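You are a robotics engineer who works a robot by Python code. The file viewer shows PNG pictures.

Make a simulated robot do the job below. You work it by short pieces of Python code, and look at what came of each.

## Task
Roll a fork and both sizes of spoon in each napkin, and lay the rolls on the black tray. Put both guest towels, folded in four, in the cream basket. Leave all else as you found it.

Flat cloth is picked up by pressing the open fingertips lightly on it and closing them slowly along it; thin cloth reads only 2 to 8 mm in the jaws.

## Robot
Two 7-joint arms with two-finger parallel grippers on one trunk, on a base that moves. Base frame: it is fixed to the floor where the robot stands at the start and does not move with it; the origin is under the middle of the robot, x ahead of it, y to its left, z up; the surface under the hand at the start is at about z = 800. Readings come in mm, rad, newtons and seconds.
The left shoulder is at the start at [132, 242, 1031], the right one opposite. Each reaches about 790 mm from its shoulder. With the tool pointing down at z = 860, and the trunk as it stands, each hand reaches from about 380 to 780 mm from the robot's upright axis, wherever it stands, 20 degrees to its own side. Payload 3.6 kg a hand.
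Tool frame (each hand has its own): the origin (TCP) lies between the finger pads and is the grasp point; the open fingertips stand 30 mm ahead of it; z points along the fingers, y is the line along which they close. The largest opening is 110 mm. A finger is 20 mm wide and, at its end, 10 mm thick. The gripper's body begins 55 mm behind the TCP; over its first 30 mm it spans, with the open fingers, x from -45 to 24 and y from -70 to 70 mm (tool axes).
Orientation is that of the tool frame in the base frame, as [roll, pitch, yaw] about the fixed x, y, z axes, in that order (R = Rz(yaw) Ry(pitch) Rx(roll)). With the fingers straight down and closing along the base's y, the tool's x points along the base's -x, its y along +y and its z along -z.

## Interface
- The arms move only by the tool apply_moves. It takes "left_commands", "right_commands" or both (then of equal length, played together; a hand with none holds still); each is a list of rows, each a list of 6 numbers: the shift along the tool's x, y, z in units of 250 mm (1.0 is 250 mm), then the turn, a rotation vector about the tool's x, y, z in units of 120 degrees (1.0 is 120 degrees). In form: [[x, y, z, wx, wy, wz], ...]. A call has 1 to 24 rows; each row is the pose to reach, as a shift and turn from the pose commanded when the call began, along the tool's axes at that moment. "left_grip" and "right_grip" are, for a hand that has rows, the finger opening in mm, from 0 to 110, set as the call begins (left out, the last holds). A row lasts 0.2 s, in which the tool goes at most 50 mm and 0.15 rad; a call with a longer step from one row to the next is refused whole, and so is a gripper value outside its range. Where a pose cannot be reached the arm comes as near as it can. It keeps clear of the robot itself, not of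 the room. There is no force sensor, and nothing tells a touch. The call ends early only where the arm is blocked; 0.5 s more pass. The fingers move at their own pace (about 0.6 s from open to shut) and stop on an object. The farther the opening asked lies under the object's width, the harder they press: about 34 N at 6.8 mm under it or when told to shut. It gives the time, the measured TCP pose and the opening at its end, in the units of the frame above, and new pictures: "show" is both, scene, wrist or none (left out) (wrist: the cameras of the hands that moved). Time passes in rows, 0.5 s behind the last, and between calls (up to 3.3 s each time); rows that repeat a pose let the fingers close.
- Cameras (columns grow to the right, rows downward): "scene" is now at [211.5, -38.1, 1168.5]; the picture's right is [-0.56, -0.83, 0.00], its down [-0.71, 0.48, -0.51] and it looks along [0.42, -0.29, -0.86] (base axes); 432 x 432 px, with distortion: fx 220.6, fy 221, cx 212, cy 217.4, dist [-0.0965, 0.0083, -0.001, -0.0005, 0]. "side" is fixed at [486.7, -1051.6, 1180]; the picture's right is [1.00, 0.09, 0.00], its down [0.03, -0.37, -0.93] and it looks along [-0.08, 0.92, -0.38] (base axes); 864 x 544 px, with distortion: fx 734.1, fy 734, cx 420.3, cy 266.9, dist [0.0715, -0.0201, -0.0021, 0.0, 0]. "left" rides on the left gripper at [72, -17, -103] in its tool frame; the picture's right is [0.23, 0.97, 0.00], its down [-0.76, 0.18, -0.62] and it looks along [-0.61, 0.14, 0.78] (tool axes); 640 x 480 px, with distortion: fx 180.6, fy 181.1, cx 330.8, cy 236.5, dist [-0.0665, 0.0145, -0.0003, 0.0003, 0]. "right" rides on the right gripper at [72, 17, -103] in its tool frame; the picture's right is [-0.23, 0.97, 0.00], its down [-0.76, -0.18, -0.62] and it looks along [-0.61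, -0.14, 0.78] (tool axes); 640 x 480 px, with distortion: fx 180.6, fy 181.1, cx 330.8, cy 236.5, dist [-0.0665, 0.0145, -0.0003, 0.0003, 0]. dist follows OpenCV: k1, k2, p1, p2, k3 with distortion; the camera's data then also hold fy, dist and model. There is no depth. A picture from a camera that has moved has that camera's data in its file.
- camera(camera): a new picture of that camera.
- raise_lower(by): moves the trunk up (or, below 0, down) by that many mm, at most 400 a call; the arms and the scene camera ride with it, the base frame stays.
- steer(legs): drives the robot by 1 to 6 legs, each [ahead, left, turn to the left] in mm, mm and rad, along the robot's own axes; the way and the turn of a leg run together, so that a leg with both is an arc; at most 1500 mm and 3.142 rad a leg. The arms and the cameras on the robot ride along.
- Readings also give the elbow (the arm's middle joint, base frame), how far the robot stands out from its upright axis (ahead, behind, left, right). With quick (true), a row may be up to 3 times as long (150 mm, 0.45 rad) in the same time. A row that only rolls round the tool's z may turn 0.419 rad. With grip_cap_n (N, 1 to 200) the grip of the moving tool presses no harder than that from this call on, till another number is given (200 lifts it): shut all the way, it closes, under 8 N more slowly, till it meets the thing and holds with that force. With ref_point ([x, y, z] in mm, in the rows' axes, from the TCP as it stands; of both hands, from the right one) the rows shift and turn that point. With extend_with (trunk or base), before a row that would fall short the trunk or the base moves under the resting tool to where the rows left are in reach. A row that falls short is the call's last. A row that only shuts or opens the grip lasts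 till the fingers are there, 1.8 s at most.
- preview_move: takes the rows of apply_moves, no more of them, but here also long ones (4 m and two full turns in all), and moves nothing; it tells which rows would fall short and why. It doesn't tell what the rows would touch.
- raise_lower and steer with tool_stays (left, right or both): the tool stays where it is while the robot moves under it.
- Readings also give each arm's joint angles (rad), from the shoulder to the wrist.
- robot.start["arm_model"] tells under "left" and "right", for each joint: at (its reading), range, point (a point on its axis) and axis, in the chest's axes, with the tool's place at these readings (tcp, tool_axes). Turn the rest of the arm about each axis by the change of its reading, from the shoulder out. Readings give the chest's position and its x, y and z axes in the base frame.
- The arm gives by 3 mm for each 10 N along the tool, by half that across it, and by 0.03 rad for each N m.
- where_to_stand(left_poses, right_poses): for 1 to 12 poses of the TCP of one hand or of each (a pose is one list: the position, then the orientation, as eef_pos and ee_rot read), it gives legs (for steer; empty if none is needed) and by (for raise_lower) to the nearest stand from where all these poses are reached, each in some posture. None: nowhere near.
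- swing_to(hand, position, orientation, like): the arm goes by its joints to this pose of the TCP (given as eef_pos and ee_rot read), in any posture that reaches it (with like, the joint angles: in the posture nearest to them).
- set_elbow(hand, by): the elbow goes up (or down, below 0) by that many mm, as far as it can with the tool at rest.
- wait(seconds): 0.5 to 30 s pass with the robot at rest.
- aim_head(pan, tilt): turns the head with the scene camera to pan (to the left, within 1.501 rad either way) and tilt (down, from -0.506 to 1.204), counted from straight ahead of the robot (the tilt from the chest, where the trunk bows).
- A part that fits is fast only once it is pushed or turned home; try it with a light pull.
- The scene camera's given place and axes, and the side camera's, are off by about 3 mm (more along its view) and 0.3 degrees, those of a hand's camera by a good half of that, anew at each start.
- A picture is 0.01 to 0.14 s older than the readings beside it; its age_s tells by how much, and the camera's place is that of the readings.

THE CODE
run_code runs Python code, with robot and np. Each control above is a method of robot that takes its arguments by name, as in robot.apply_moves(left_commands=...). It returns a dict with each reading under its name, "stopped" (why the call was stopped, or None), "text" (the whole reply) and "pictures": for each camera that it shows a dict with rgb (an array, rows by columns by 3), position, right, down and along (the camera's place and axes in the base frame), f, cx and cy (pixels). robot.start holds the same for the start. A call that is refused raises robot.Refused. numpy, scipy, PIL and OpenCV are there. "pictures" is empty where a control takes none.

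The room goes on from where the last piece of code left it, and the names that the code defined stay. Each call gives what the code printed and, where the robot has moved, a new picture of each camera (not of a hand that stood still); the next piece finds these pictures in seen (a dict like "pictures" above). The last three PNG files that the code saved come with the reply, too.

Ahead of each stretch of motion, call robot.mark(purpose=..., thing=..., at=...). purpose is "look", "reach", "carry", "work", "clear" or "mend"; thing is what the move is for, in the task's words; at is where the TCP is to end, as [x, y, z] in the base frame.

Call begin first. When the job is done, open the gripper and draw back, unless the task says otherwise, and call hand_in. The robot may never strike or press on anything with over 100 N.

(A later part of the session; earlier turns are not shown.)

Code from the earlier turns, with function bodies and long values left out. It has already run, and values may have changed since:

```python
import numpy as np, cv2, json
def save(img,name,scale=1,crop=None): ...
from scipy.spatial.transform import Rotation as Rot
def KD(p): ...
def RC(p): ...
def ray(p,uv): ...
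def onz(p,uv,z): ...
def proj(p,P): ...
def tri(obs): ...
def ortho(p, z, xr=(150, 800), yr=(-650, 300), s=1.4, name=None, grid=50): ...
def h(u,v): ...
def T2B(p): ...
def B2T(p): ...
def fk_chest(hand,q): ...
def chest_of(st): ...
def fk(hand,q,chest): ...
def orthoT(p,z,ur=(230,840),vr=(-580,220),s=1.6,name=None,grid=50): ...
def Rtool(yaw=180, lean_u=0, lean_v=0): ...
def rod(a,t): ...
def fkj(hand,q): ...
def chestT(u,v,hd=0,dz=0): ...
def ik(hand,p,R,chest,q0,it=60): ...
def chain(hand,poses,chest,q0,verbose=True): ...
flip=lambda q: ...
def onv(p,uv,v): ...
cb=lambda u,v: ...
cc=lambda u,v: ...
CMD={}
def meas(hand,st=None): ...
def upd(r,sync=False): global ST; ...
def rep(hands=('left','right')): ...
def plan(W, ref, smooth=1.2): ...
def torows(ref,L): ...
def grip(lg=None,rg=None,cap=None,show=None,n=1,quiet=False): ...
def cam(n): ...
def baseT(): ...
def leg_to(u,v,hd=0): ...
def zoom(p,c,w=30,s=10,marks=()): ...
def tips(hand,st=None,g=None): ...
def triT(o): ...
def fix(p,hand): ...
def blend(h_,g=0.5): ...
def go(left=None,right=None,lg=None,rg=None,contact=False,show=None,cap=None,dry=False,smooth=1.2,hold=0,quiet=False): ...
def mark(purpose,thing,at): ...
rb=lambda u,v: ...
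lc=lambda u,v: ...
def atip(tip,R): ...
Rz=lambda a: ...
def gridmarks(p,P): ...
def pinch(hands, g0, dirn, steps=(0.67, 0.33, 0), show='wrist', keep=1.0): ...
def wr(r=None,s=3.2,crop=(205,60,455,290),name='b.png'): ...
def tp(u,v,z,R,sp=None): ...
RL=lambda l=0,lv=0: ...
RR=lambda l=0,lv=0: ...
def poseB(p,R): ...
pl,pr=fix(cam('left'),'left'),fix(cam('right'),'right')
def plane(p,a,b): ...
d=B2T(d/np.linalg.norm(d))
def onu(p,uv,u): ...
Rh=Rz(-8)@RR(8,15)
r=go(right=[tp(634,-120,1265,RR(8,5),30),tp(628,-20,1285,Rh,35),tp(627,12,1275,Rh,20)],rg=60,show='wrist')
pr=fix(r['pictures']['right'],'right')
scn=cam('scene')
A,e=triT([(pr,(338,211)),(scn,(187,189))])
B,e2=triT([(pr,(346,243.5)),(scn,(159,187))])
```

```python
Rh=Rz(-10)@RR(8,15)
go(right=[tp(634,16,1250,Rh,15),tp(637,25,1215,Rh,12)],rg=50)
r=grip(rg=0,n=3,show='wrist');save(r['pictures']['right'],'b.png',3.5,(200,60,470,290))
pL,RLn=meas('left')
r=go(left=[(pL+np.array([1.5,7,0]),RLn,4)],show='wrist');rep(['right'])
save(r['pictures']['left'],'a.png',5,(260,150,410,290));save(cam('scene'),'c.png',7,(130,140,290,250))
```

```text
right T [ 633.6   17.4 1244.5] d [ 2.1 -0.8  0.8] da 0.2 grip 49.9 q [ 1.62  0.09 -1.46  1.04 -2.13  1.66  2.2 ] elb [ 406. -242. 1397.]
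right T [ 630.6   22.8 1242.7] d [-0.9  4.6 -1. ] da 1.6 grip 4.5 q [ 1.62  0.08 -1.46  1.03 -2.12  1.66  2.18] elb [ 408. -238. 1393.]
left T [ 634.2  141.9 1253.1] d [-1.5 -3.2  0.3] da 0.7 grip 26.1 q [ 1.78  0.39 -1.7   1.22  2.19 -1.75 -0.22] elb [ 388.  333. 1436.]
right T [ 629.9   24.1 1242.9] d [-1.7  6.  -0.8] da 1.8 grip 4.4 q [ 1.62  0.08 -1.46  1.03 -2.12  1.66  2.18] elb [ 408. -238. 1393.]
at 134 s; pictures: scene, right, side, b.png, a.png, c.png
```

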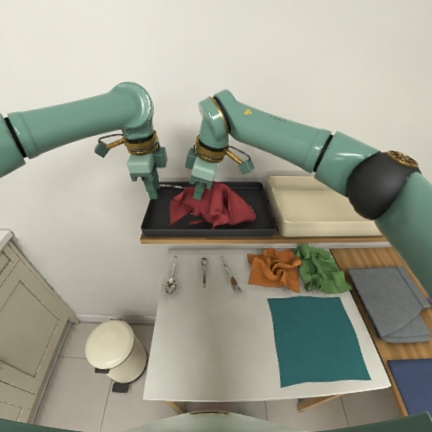

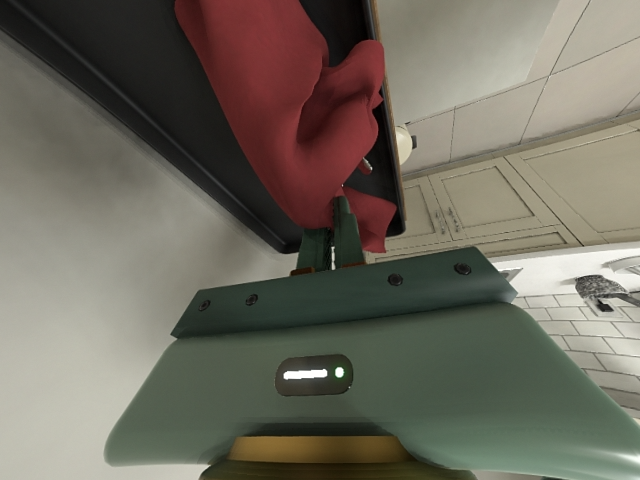

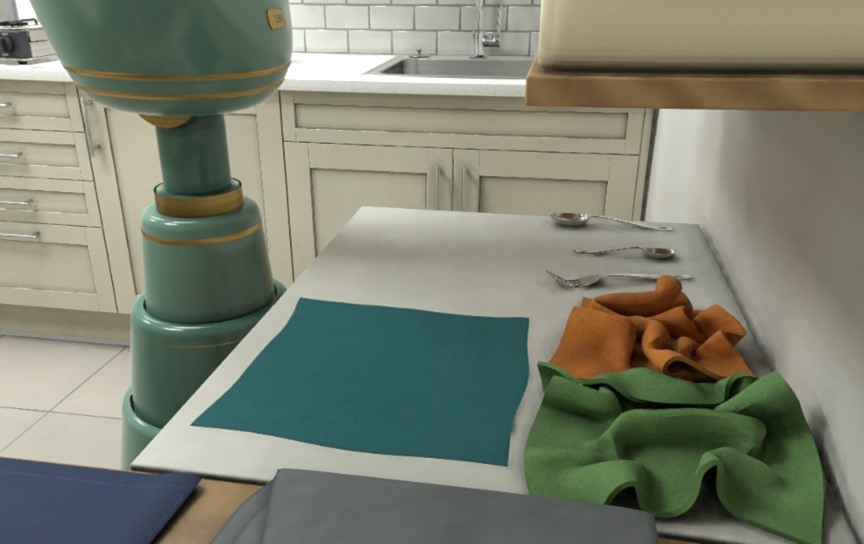

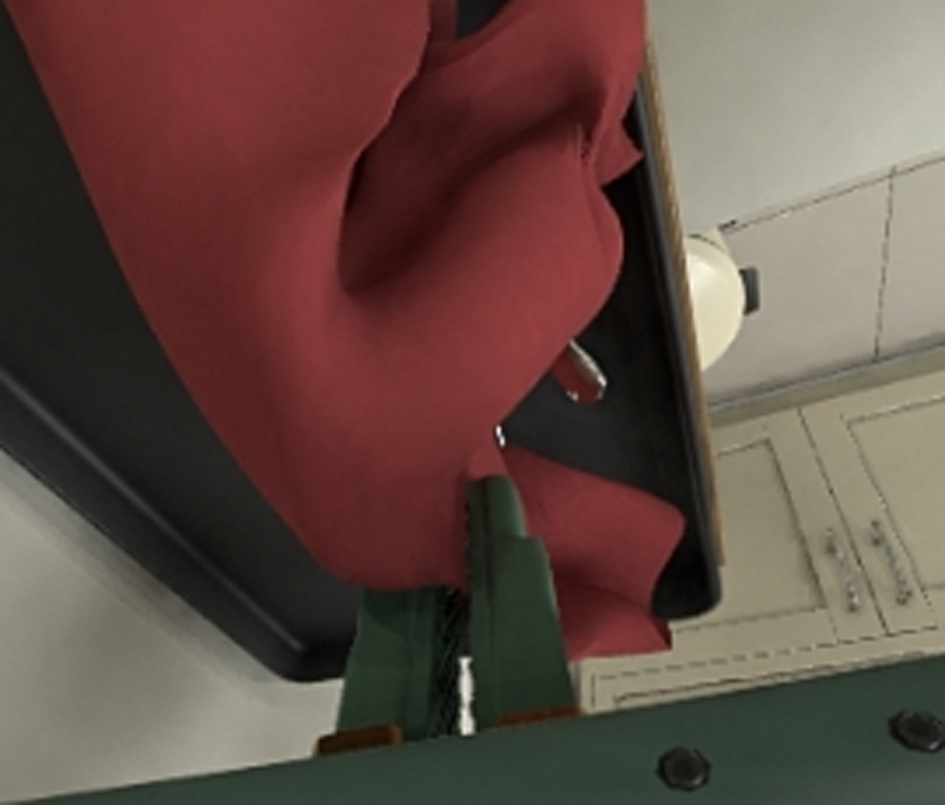

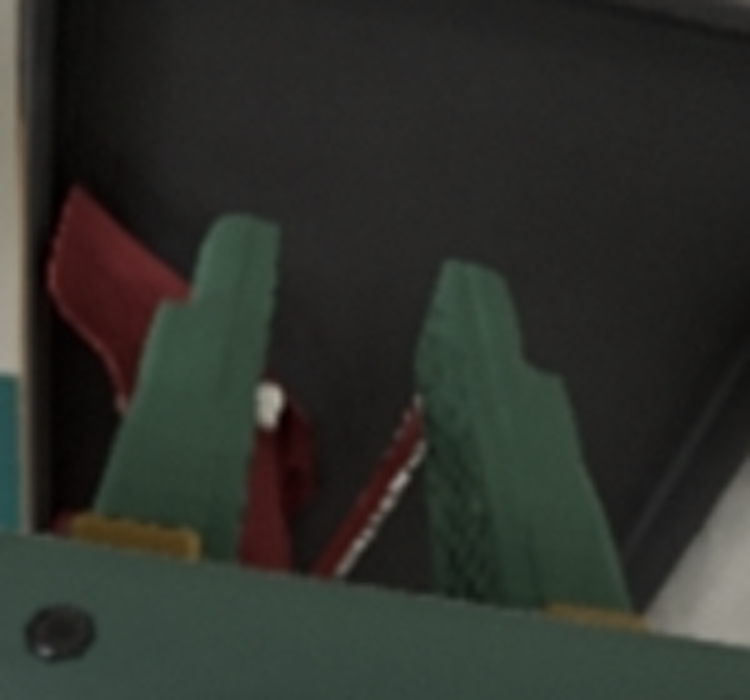

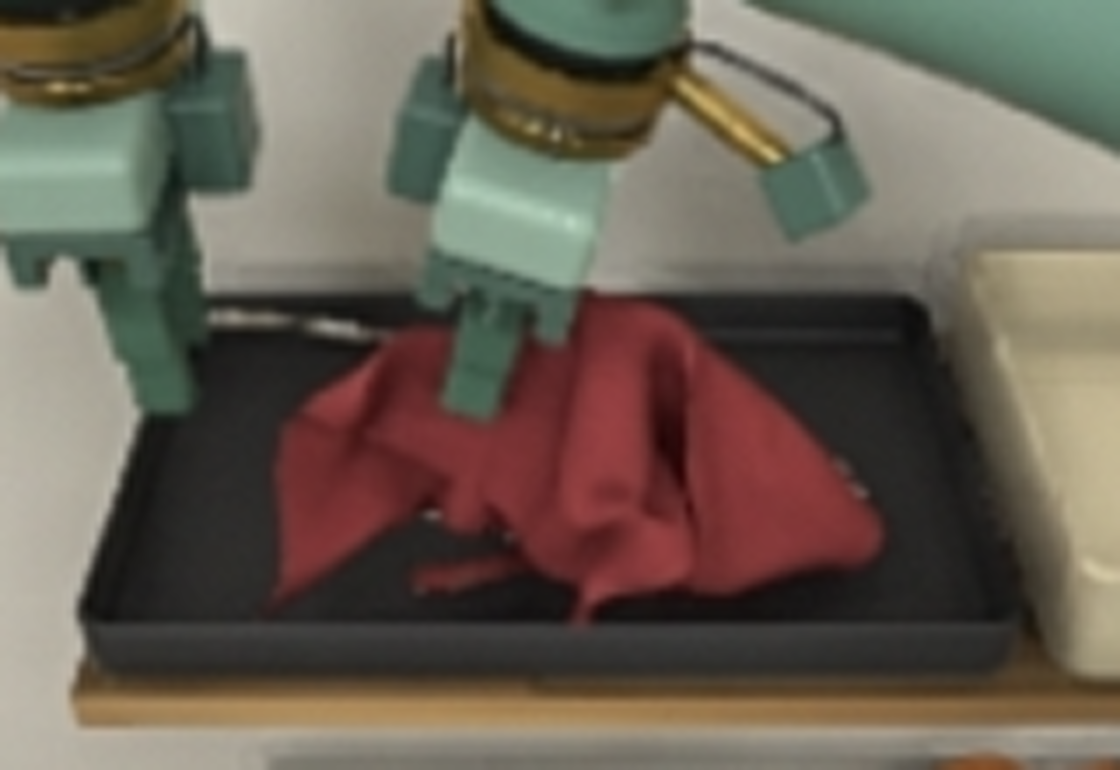

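```python
pc,Rc=CMD['left'];piv=np.array([656.,137,1229])
def about(pc,Rc,piv,axis,deg,shift=(0,0,0)):
    Q=Rot.from_rotvec(np.array(axis,float)/np.linalg.norm(axis)*np.radians(deg)).as_matrix();return piv+Q@(pc-piv)+np.array(shift),Q@Rc
p1,R1=about(pc,Rc,piv,(1,0,0),-14,(1,7,1))
r=go(left=[(p1,R1,3)],contact=True,show='wrist');rep(['right'])
save(r['pictures']['left'],'a.png',5,(260,150,410,290));save(cam('scene'),'c.png',7,(130,140,290,250))
```

```text
left T [ 635.3  149.3 1252.6] d [-1.5 -8.3  1.5] da 1.4 grip 25.9 q [ 1.72  0.52 -1.62  1.26  2.23 -1.58 -0.38] elb [ 375.  370. 1419.]
right T [ 630.4   26.9 1242.6] d [-1.1  8.7 -1.1] da 2.0 grip 3.9 q [ 1.62  0.07 -1.46  1.02 -2.12  1.66  2.18] elb [ 405. -235. 1393.]
at 136 s; pictures: scene, right, left, side, a.png, c.png
```

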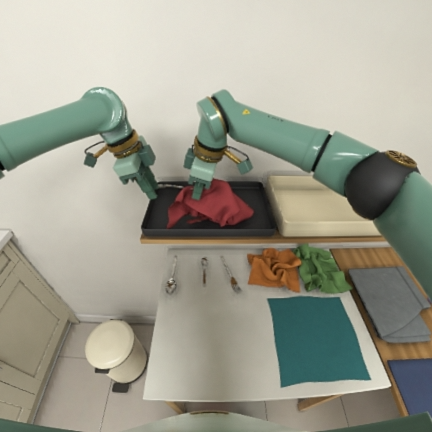

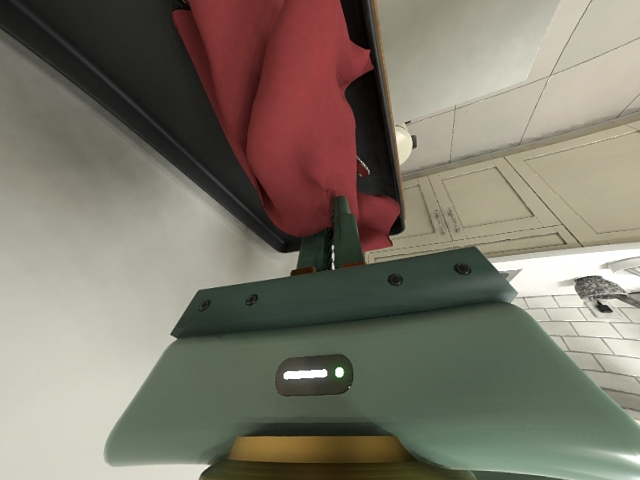

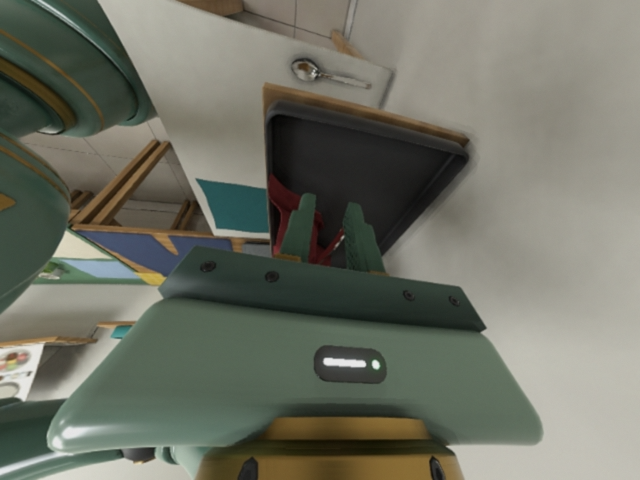

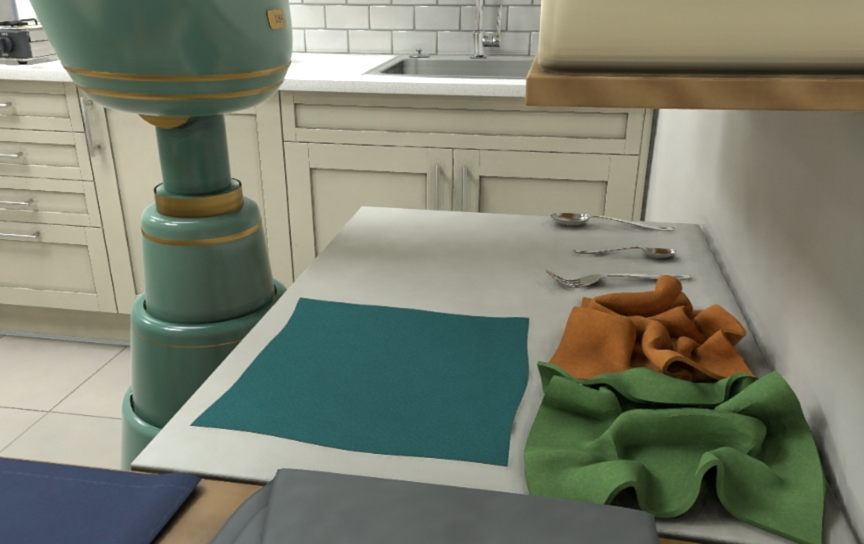

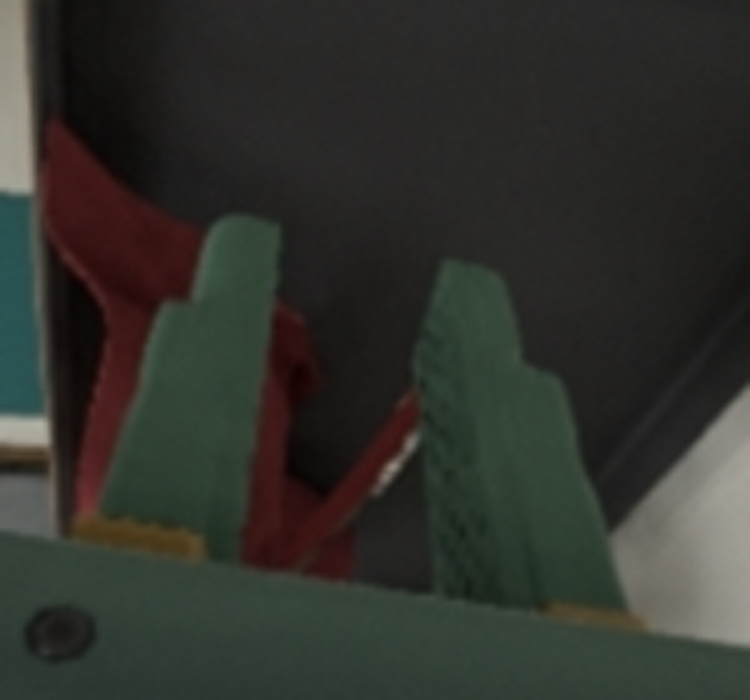

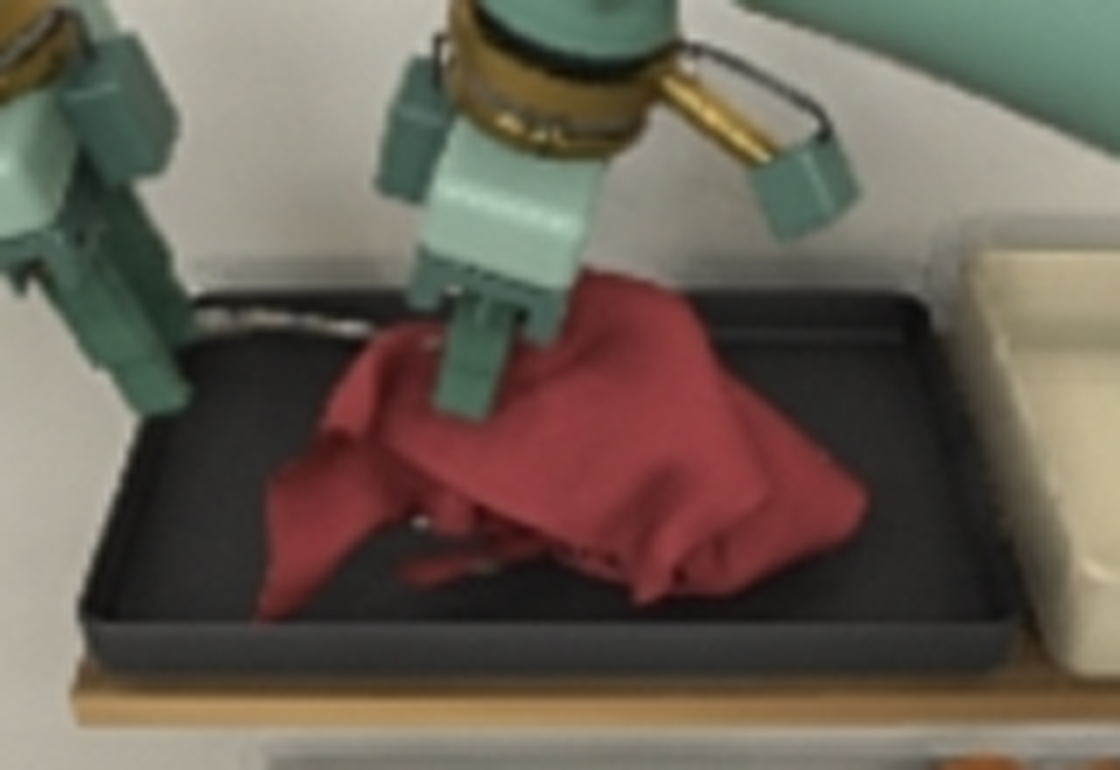

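```python
pc,Rc=CMD['left'];piv=np.array([657.,143,1229])
p1,R1=about(pc,Rc,piv,(0,0,1),-18,(0,-4,0));p2,R2=about(pc,Rc,piv,(0,0,1),-36,(0,-4,0))
r=go(left=[(p1,R1,2),(p2,R2,2)],contact=True,show='wrist');rep(['right'])
save(r['pictures']['left'],'a.png',5,(260,150,410,290));save(cam('scene'),'c.png',7,(130,140,290,250))
```

```text
left T [ 649.7  157.3 1251.9] d [ 0.5 -5.4  0.8] da 0.8 grip 27.5 q [ 1.64  0.39 -1.47  0.92  2.4  -1.88 -1.04] elb [ 391.  335. 1405.]
right T [ 631.2   25.  1243.5] d [-0.3  6.8 -0.2] da 1.4 grip 4.2 q [ 1.62  0.08 -1.46  1.03 -2.12  1.66  2.19] elb [ 407. -233. 1394.]
at 141 s; pictures: scene, left, side, a.png, c.png
```

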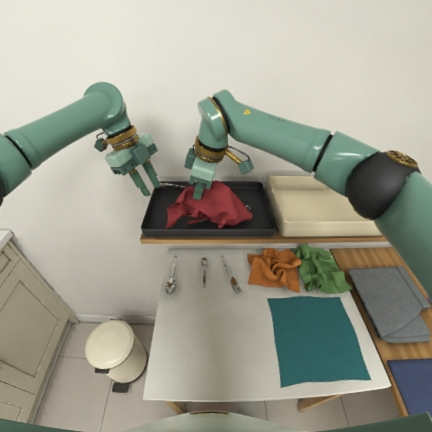

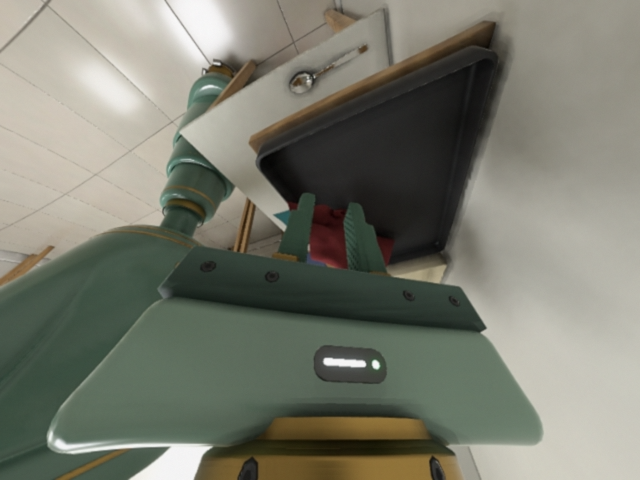

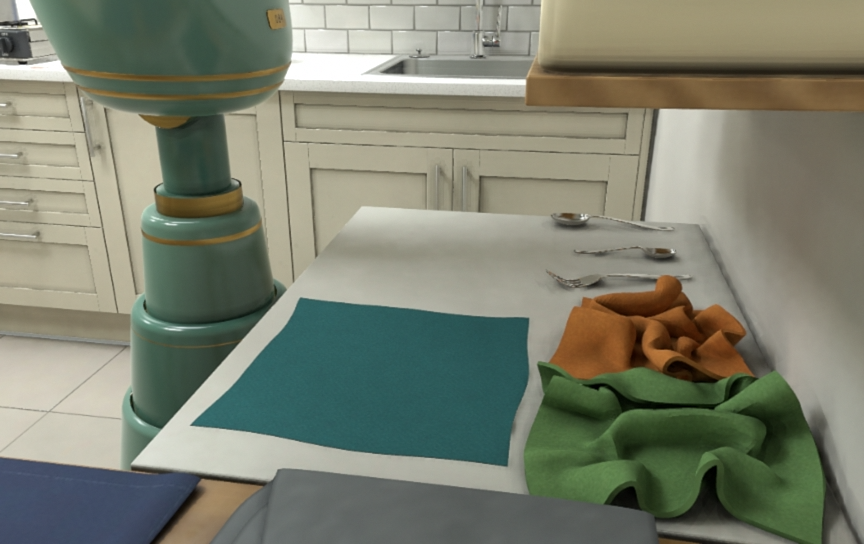

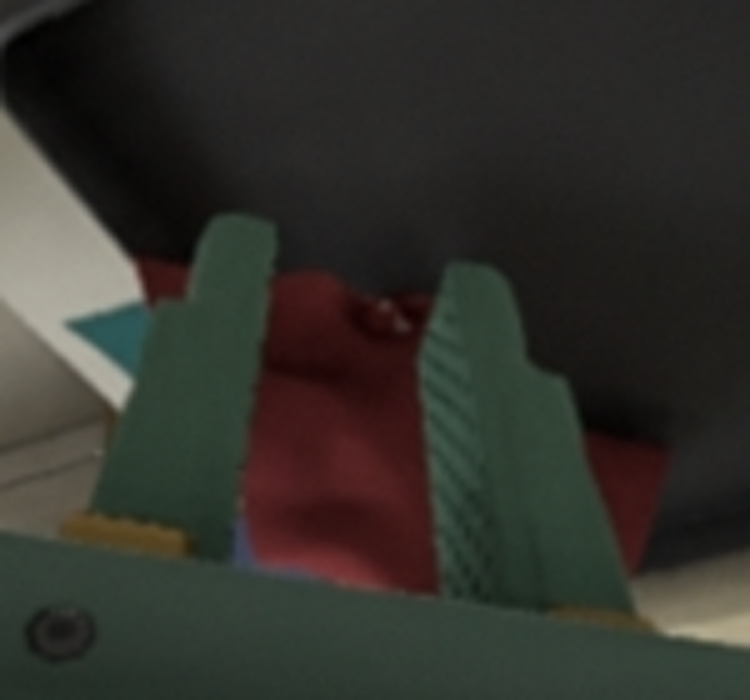

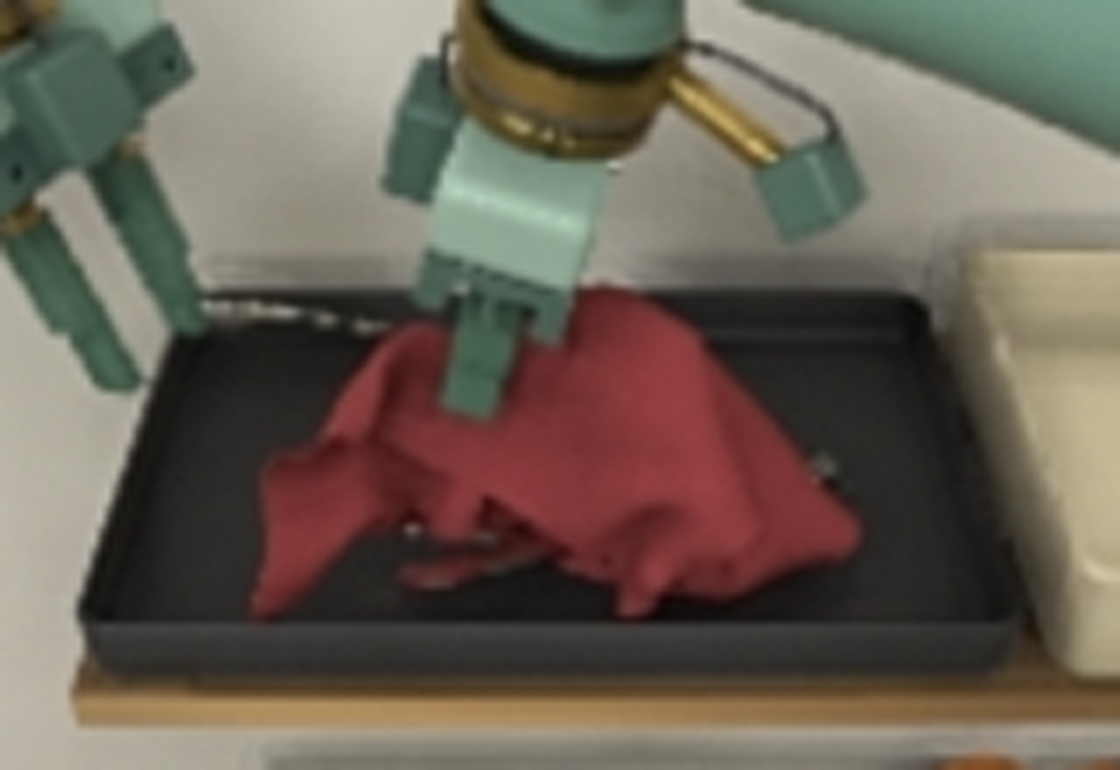

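```python
pc,Rc=CMD['left'];piv=np.array([657.,139,1229]);pt=Rc.T@(piv-pc);print(pt)
W=[]
for yaw,lu,lv in((35,8,-14),(15,12,-12)):
    R_=Rtool(yaw,lu,lv);W.append((piv-R_@pt,R_,2.5))
r=go(left=W,contact=True,show='wrist');rep(['right'])
save(r['pictures']['left'],'a.png',5,(260,150,410,290));save(cam('scene'),'c.png',7,(120,140,280,250));save(cam('right'),'b.png',6,(290,190,420,280))
```

```text
[-8.4410675  16.40180879 27.83905452]
left T [ 653.5  161.3 1252.5] d [-1.5 -1.2 -0.2] da 0.7 grip 27.4 q [ 1.59  0.49 -1.39  1.21  2.05 -1.74 -1.6 ] elb [ 385.  363. 1389.]
right T [ 630.5   20.3 1244. ] d [-1.1  2.1  0.3] da 0.8 grip 4.1 q [ 1.62  0.09 -1.45  1.03 -2.12  1.65  2.2 ] elb [ 406. -236. 1394.]
at 147 s; pictures: scene, right, left, side, a.png, c.png, b.png
```

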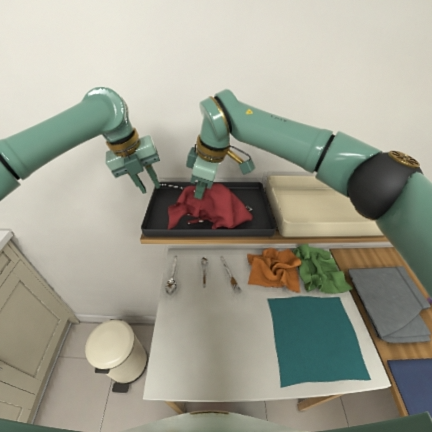

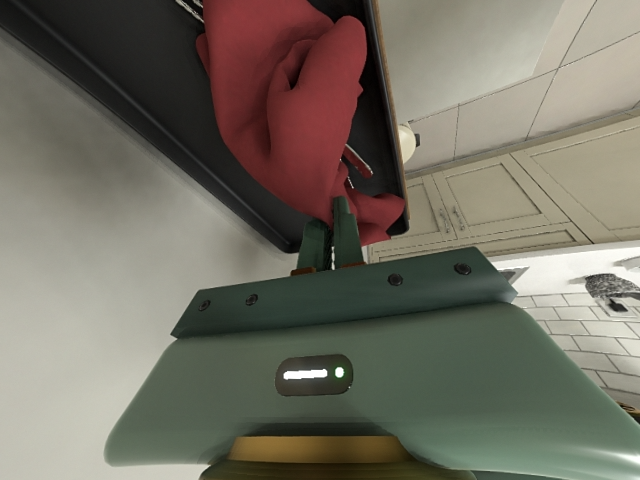

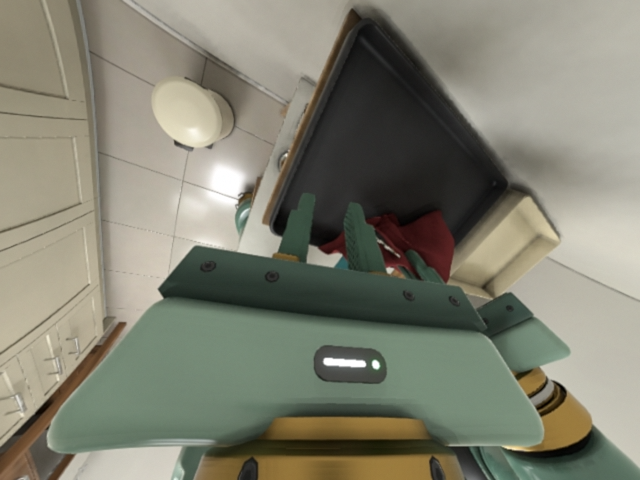

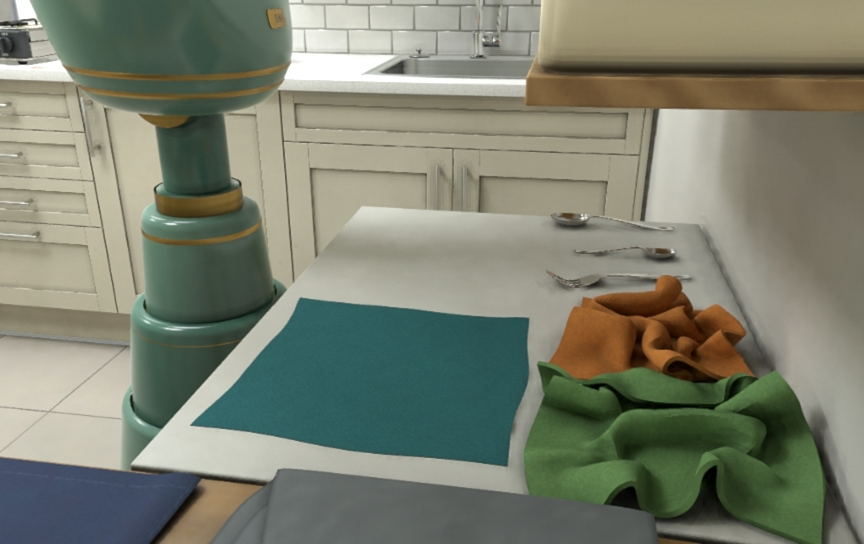

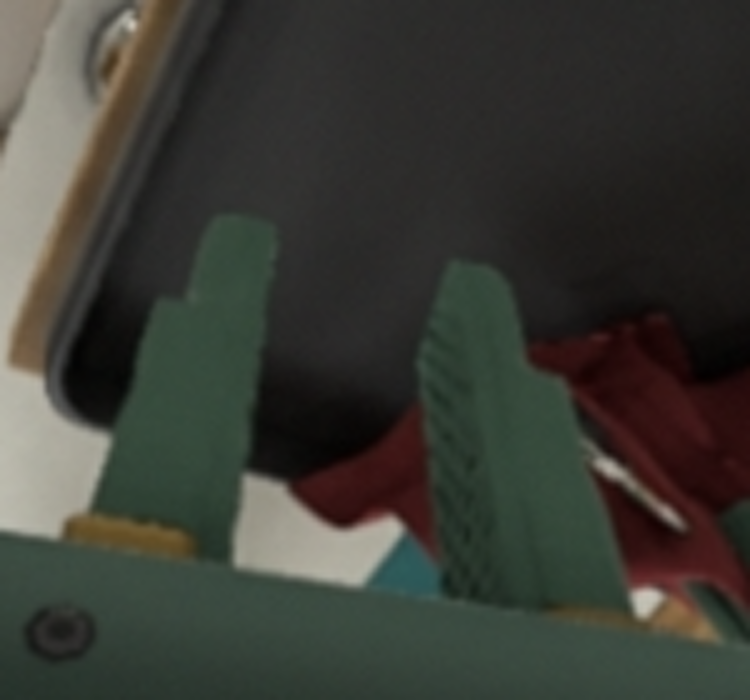

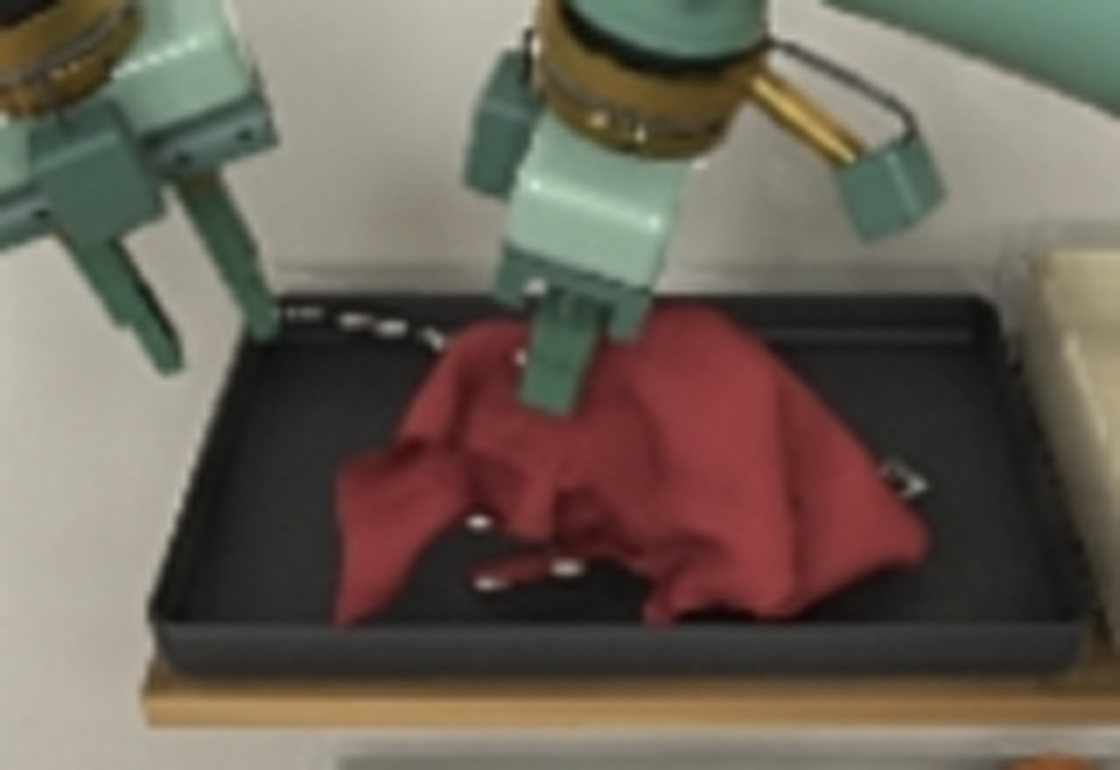

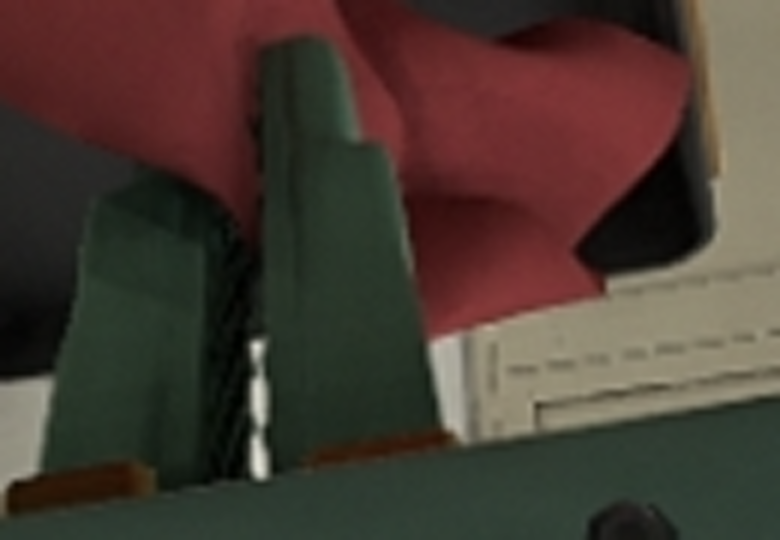

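```python
pc,Rc=CMD['left']
r=go(left=[(pc+np.array([1,8,0]),Rc,3)],contact=True,show='wrist');rep(['right'])
save(r['pictures']['left'],'a.png',5,(280,150,430,290));save(cam('scene'),'c.png',7,(120,140,280,250))
```

```text
left T [ 653.2  164.5 1251.2] d [-2.9 -6.  -1.5] da 0.7 grip 28.4 q [ 1.59  0.5  -1.38  1.21  2.06 -1.74 -1.62] elb [ 379.  368. 1389.]
right T [ 631.9   24.3 1244.8] d [0.3 6.2 1.1] da 0.9 grip 4.1 q [ 1.61  0.08 -1.45  1.03 -2.12  1.65  2.21] elb [ 407. -239. 1396.]
at 149 s; pictures: scene, left, side, a.png, c.png
```

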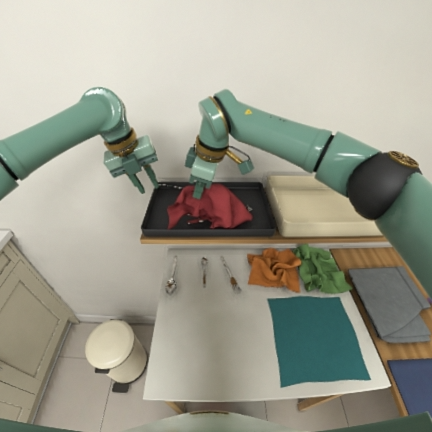

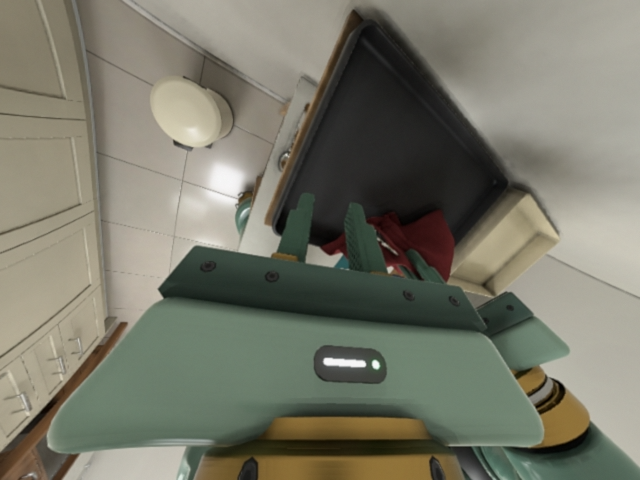

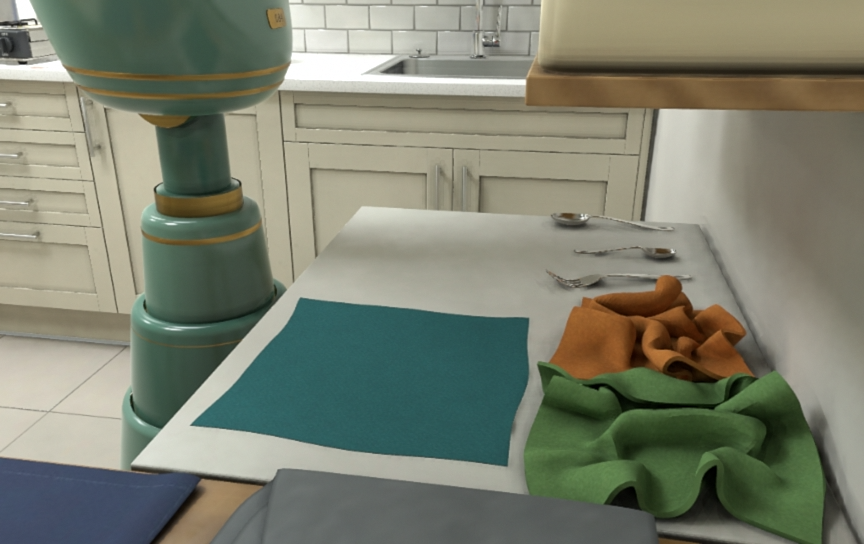

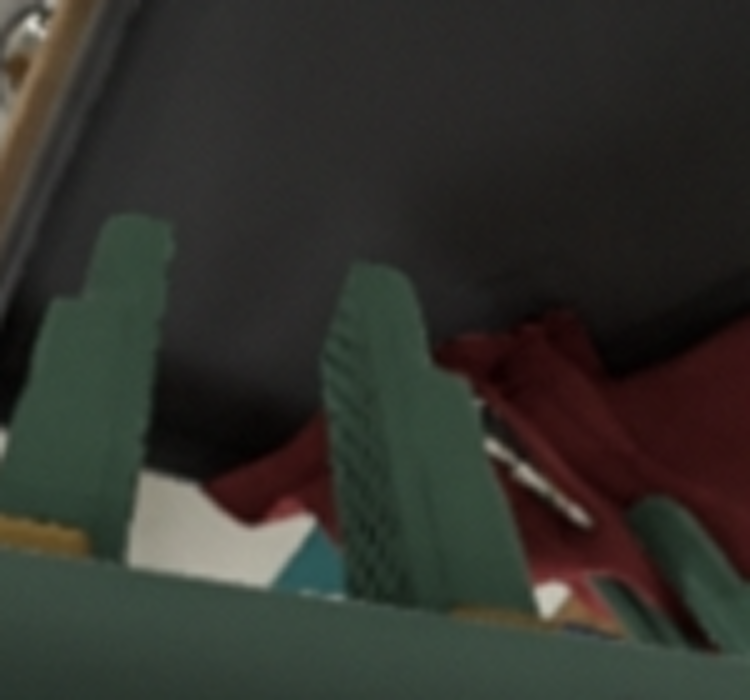

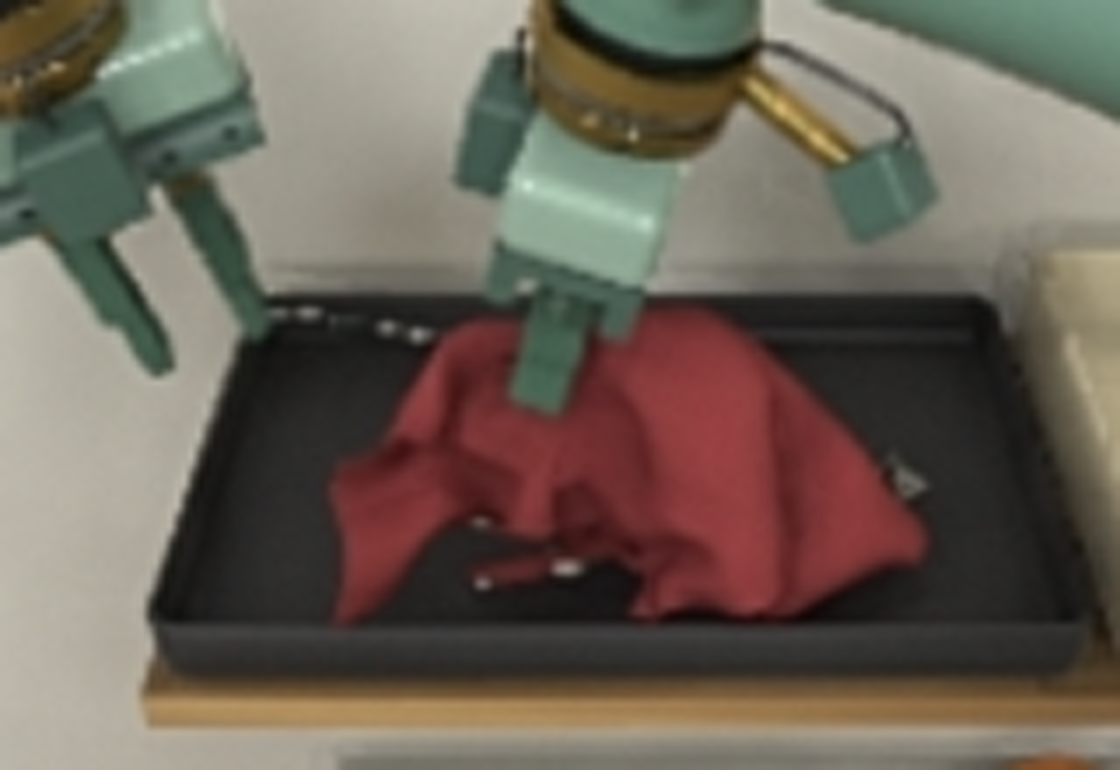

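```python
pt=np.array([-7,17,20.])
pm,Rm=meas('left');piv=pm+Rm@pt;print(piv,CMD['left'][0]+CMD['left'][1]@pt)
piv=piv+np.array([0,0,0.])
W=[]
for yaw,lu,lv in((55,10,-17),(100,10,-25)):
    R_=Rtool(yaw,lu,lv);W.append((piv-R_@pt,R_,5))
r=go(left=W,contact=True,show='wrist');rep(['right'])
save(r['pictures']['left'],'a.png',5,(260,150,410,290));save(cam('scene'),'c.png',7,(110,140,280,250))
```

```text
[ 654.85887535  142.39879366 1235.48544467] [ 657.88315549  148.46072223 1236.85734828]
left T [ 631.9  150.7 1248. ] d [-1.8 -2.3 -0.8] da 1.0 grip 25.6 q [ 1.65  0.61 -1.54  1.33  2.23 -1.46 -0.26] elb [ 365.  397. 1397.]
right T [ 631.8   22.4 1245. ] d [0.2 4.3 1.3] da 1.3 grip 4.0 q [ 1.63  0.09 -1.45  1.03 -2.12  1.66  2.19] elb [ 406. -238. 1395.]
at 152 s; pictures: scene, left, side, a.png, c.png
```

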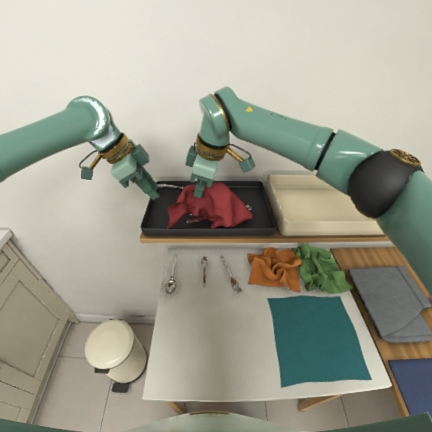

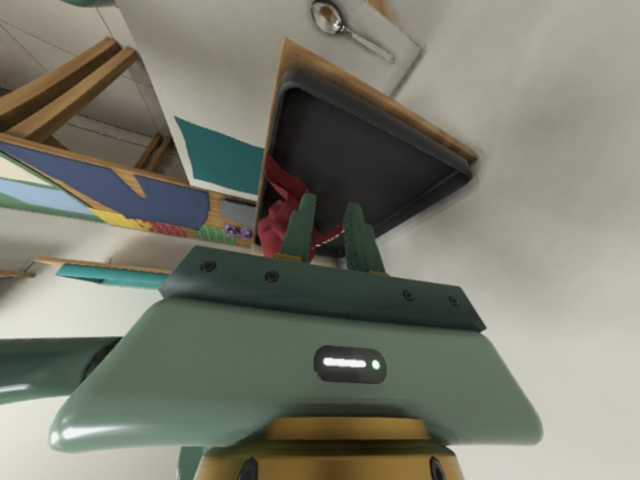

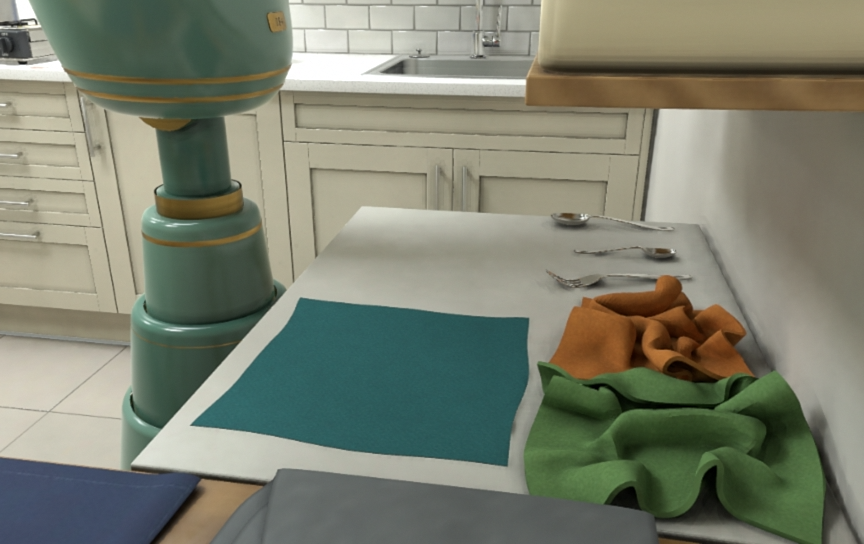

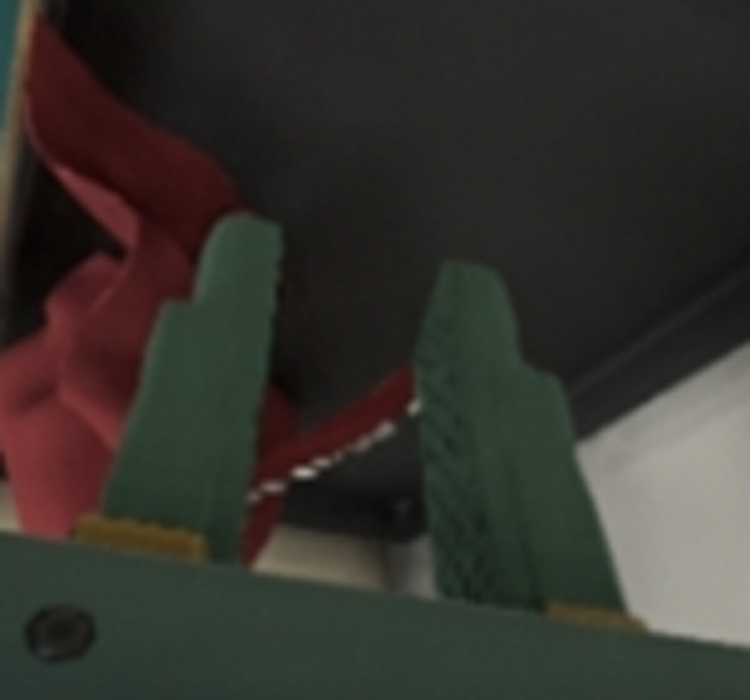

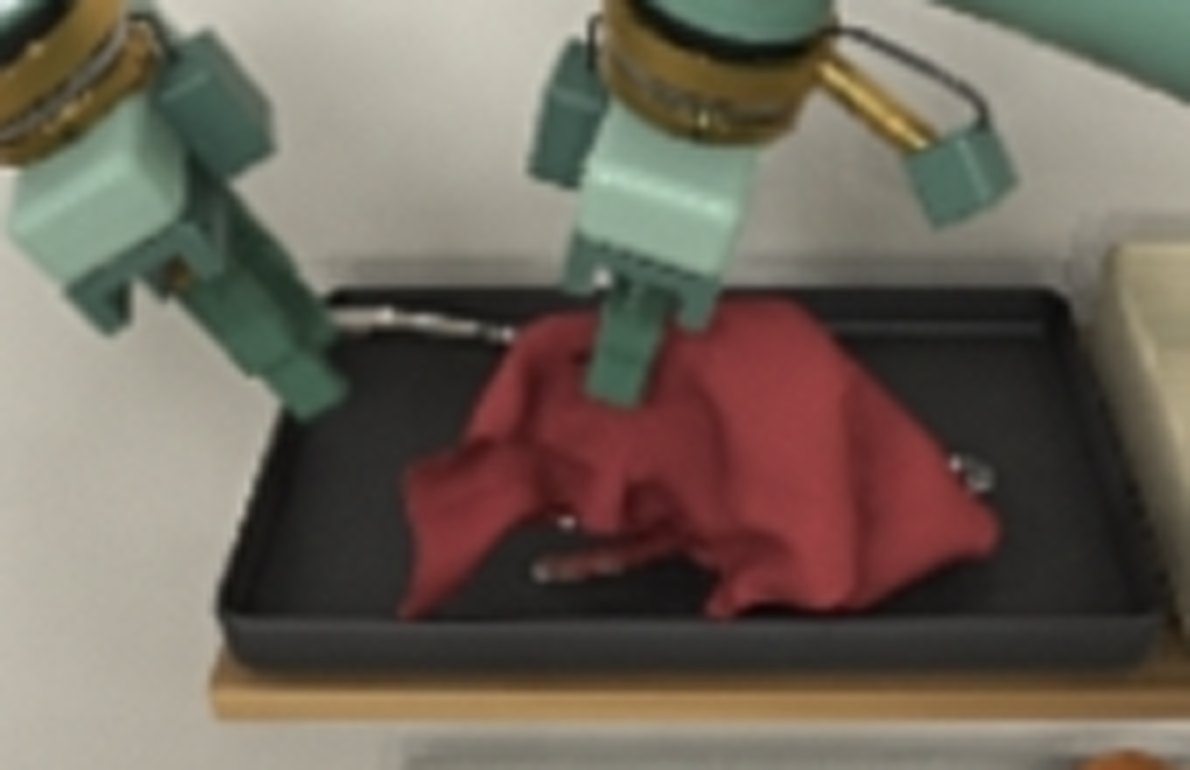

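```python
W=[]
for yaw,lu,lv,dv_ in((135,10,-36,1),(168,10,-40,2)):
    R_=Rtool(yaw,lu,lv);W.append((piv+np.array([0,dv_,0])-R_@pt,R_,5))
r=go(left=W,contact=True,show='wrist');rep(['right'])
save(r['pictures']['left'],'a.png',5,(230,150,410,290));save(cam('scene'),'c.png',7,(110,140,280,250))
```

```text
left T [ 639.7  147.5 1257.8] d [-1.5  3.2 -1.1] da 0.8 grip 25.9 q [ 1.67  0.66 -1.65  1.29  2.46 -1.2   0.68] elb [ 357.  411. 1402.]
right T [ 632.1   17.6 1242.9] d [ 0.5 -0.5 -0.8] da 0.0 grip 1.7 q [ 1.62  0.1  -1.46  1.04 -2.13  1.66  2.21] elb [ 406. -241. 1395.]
at 159 s; pictures: scene, right, left, side, a.png, c.png
```

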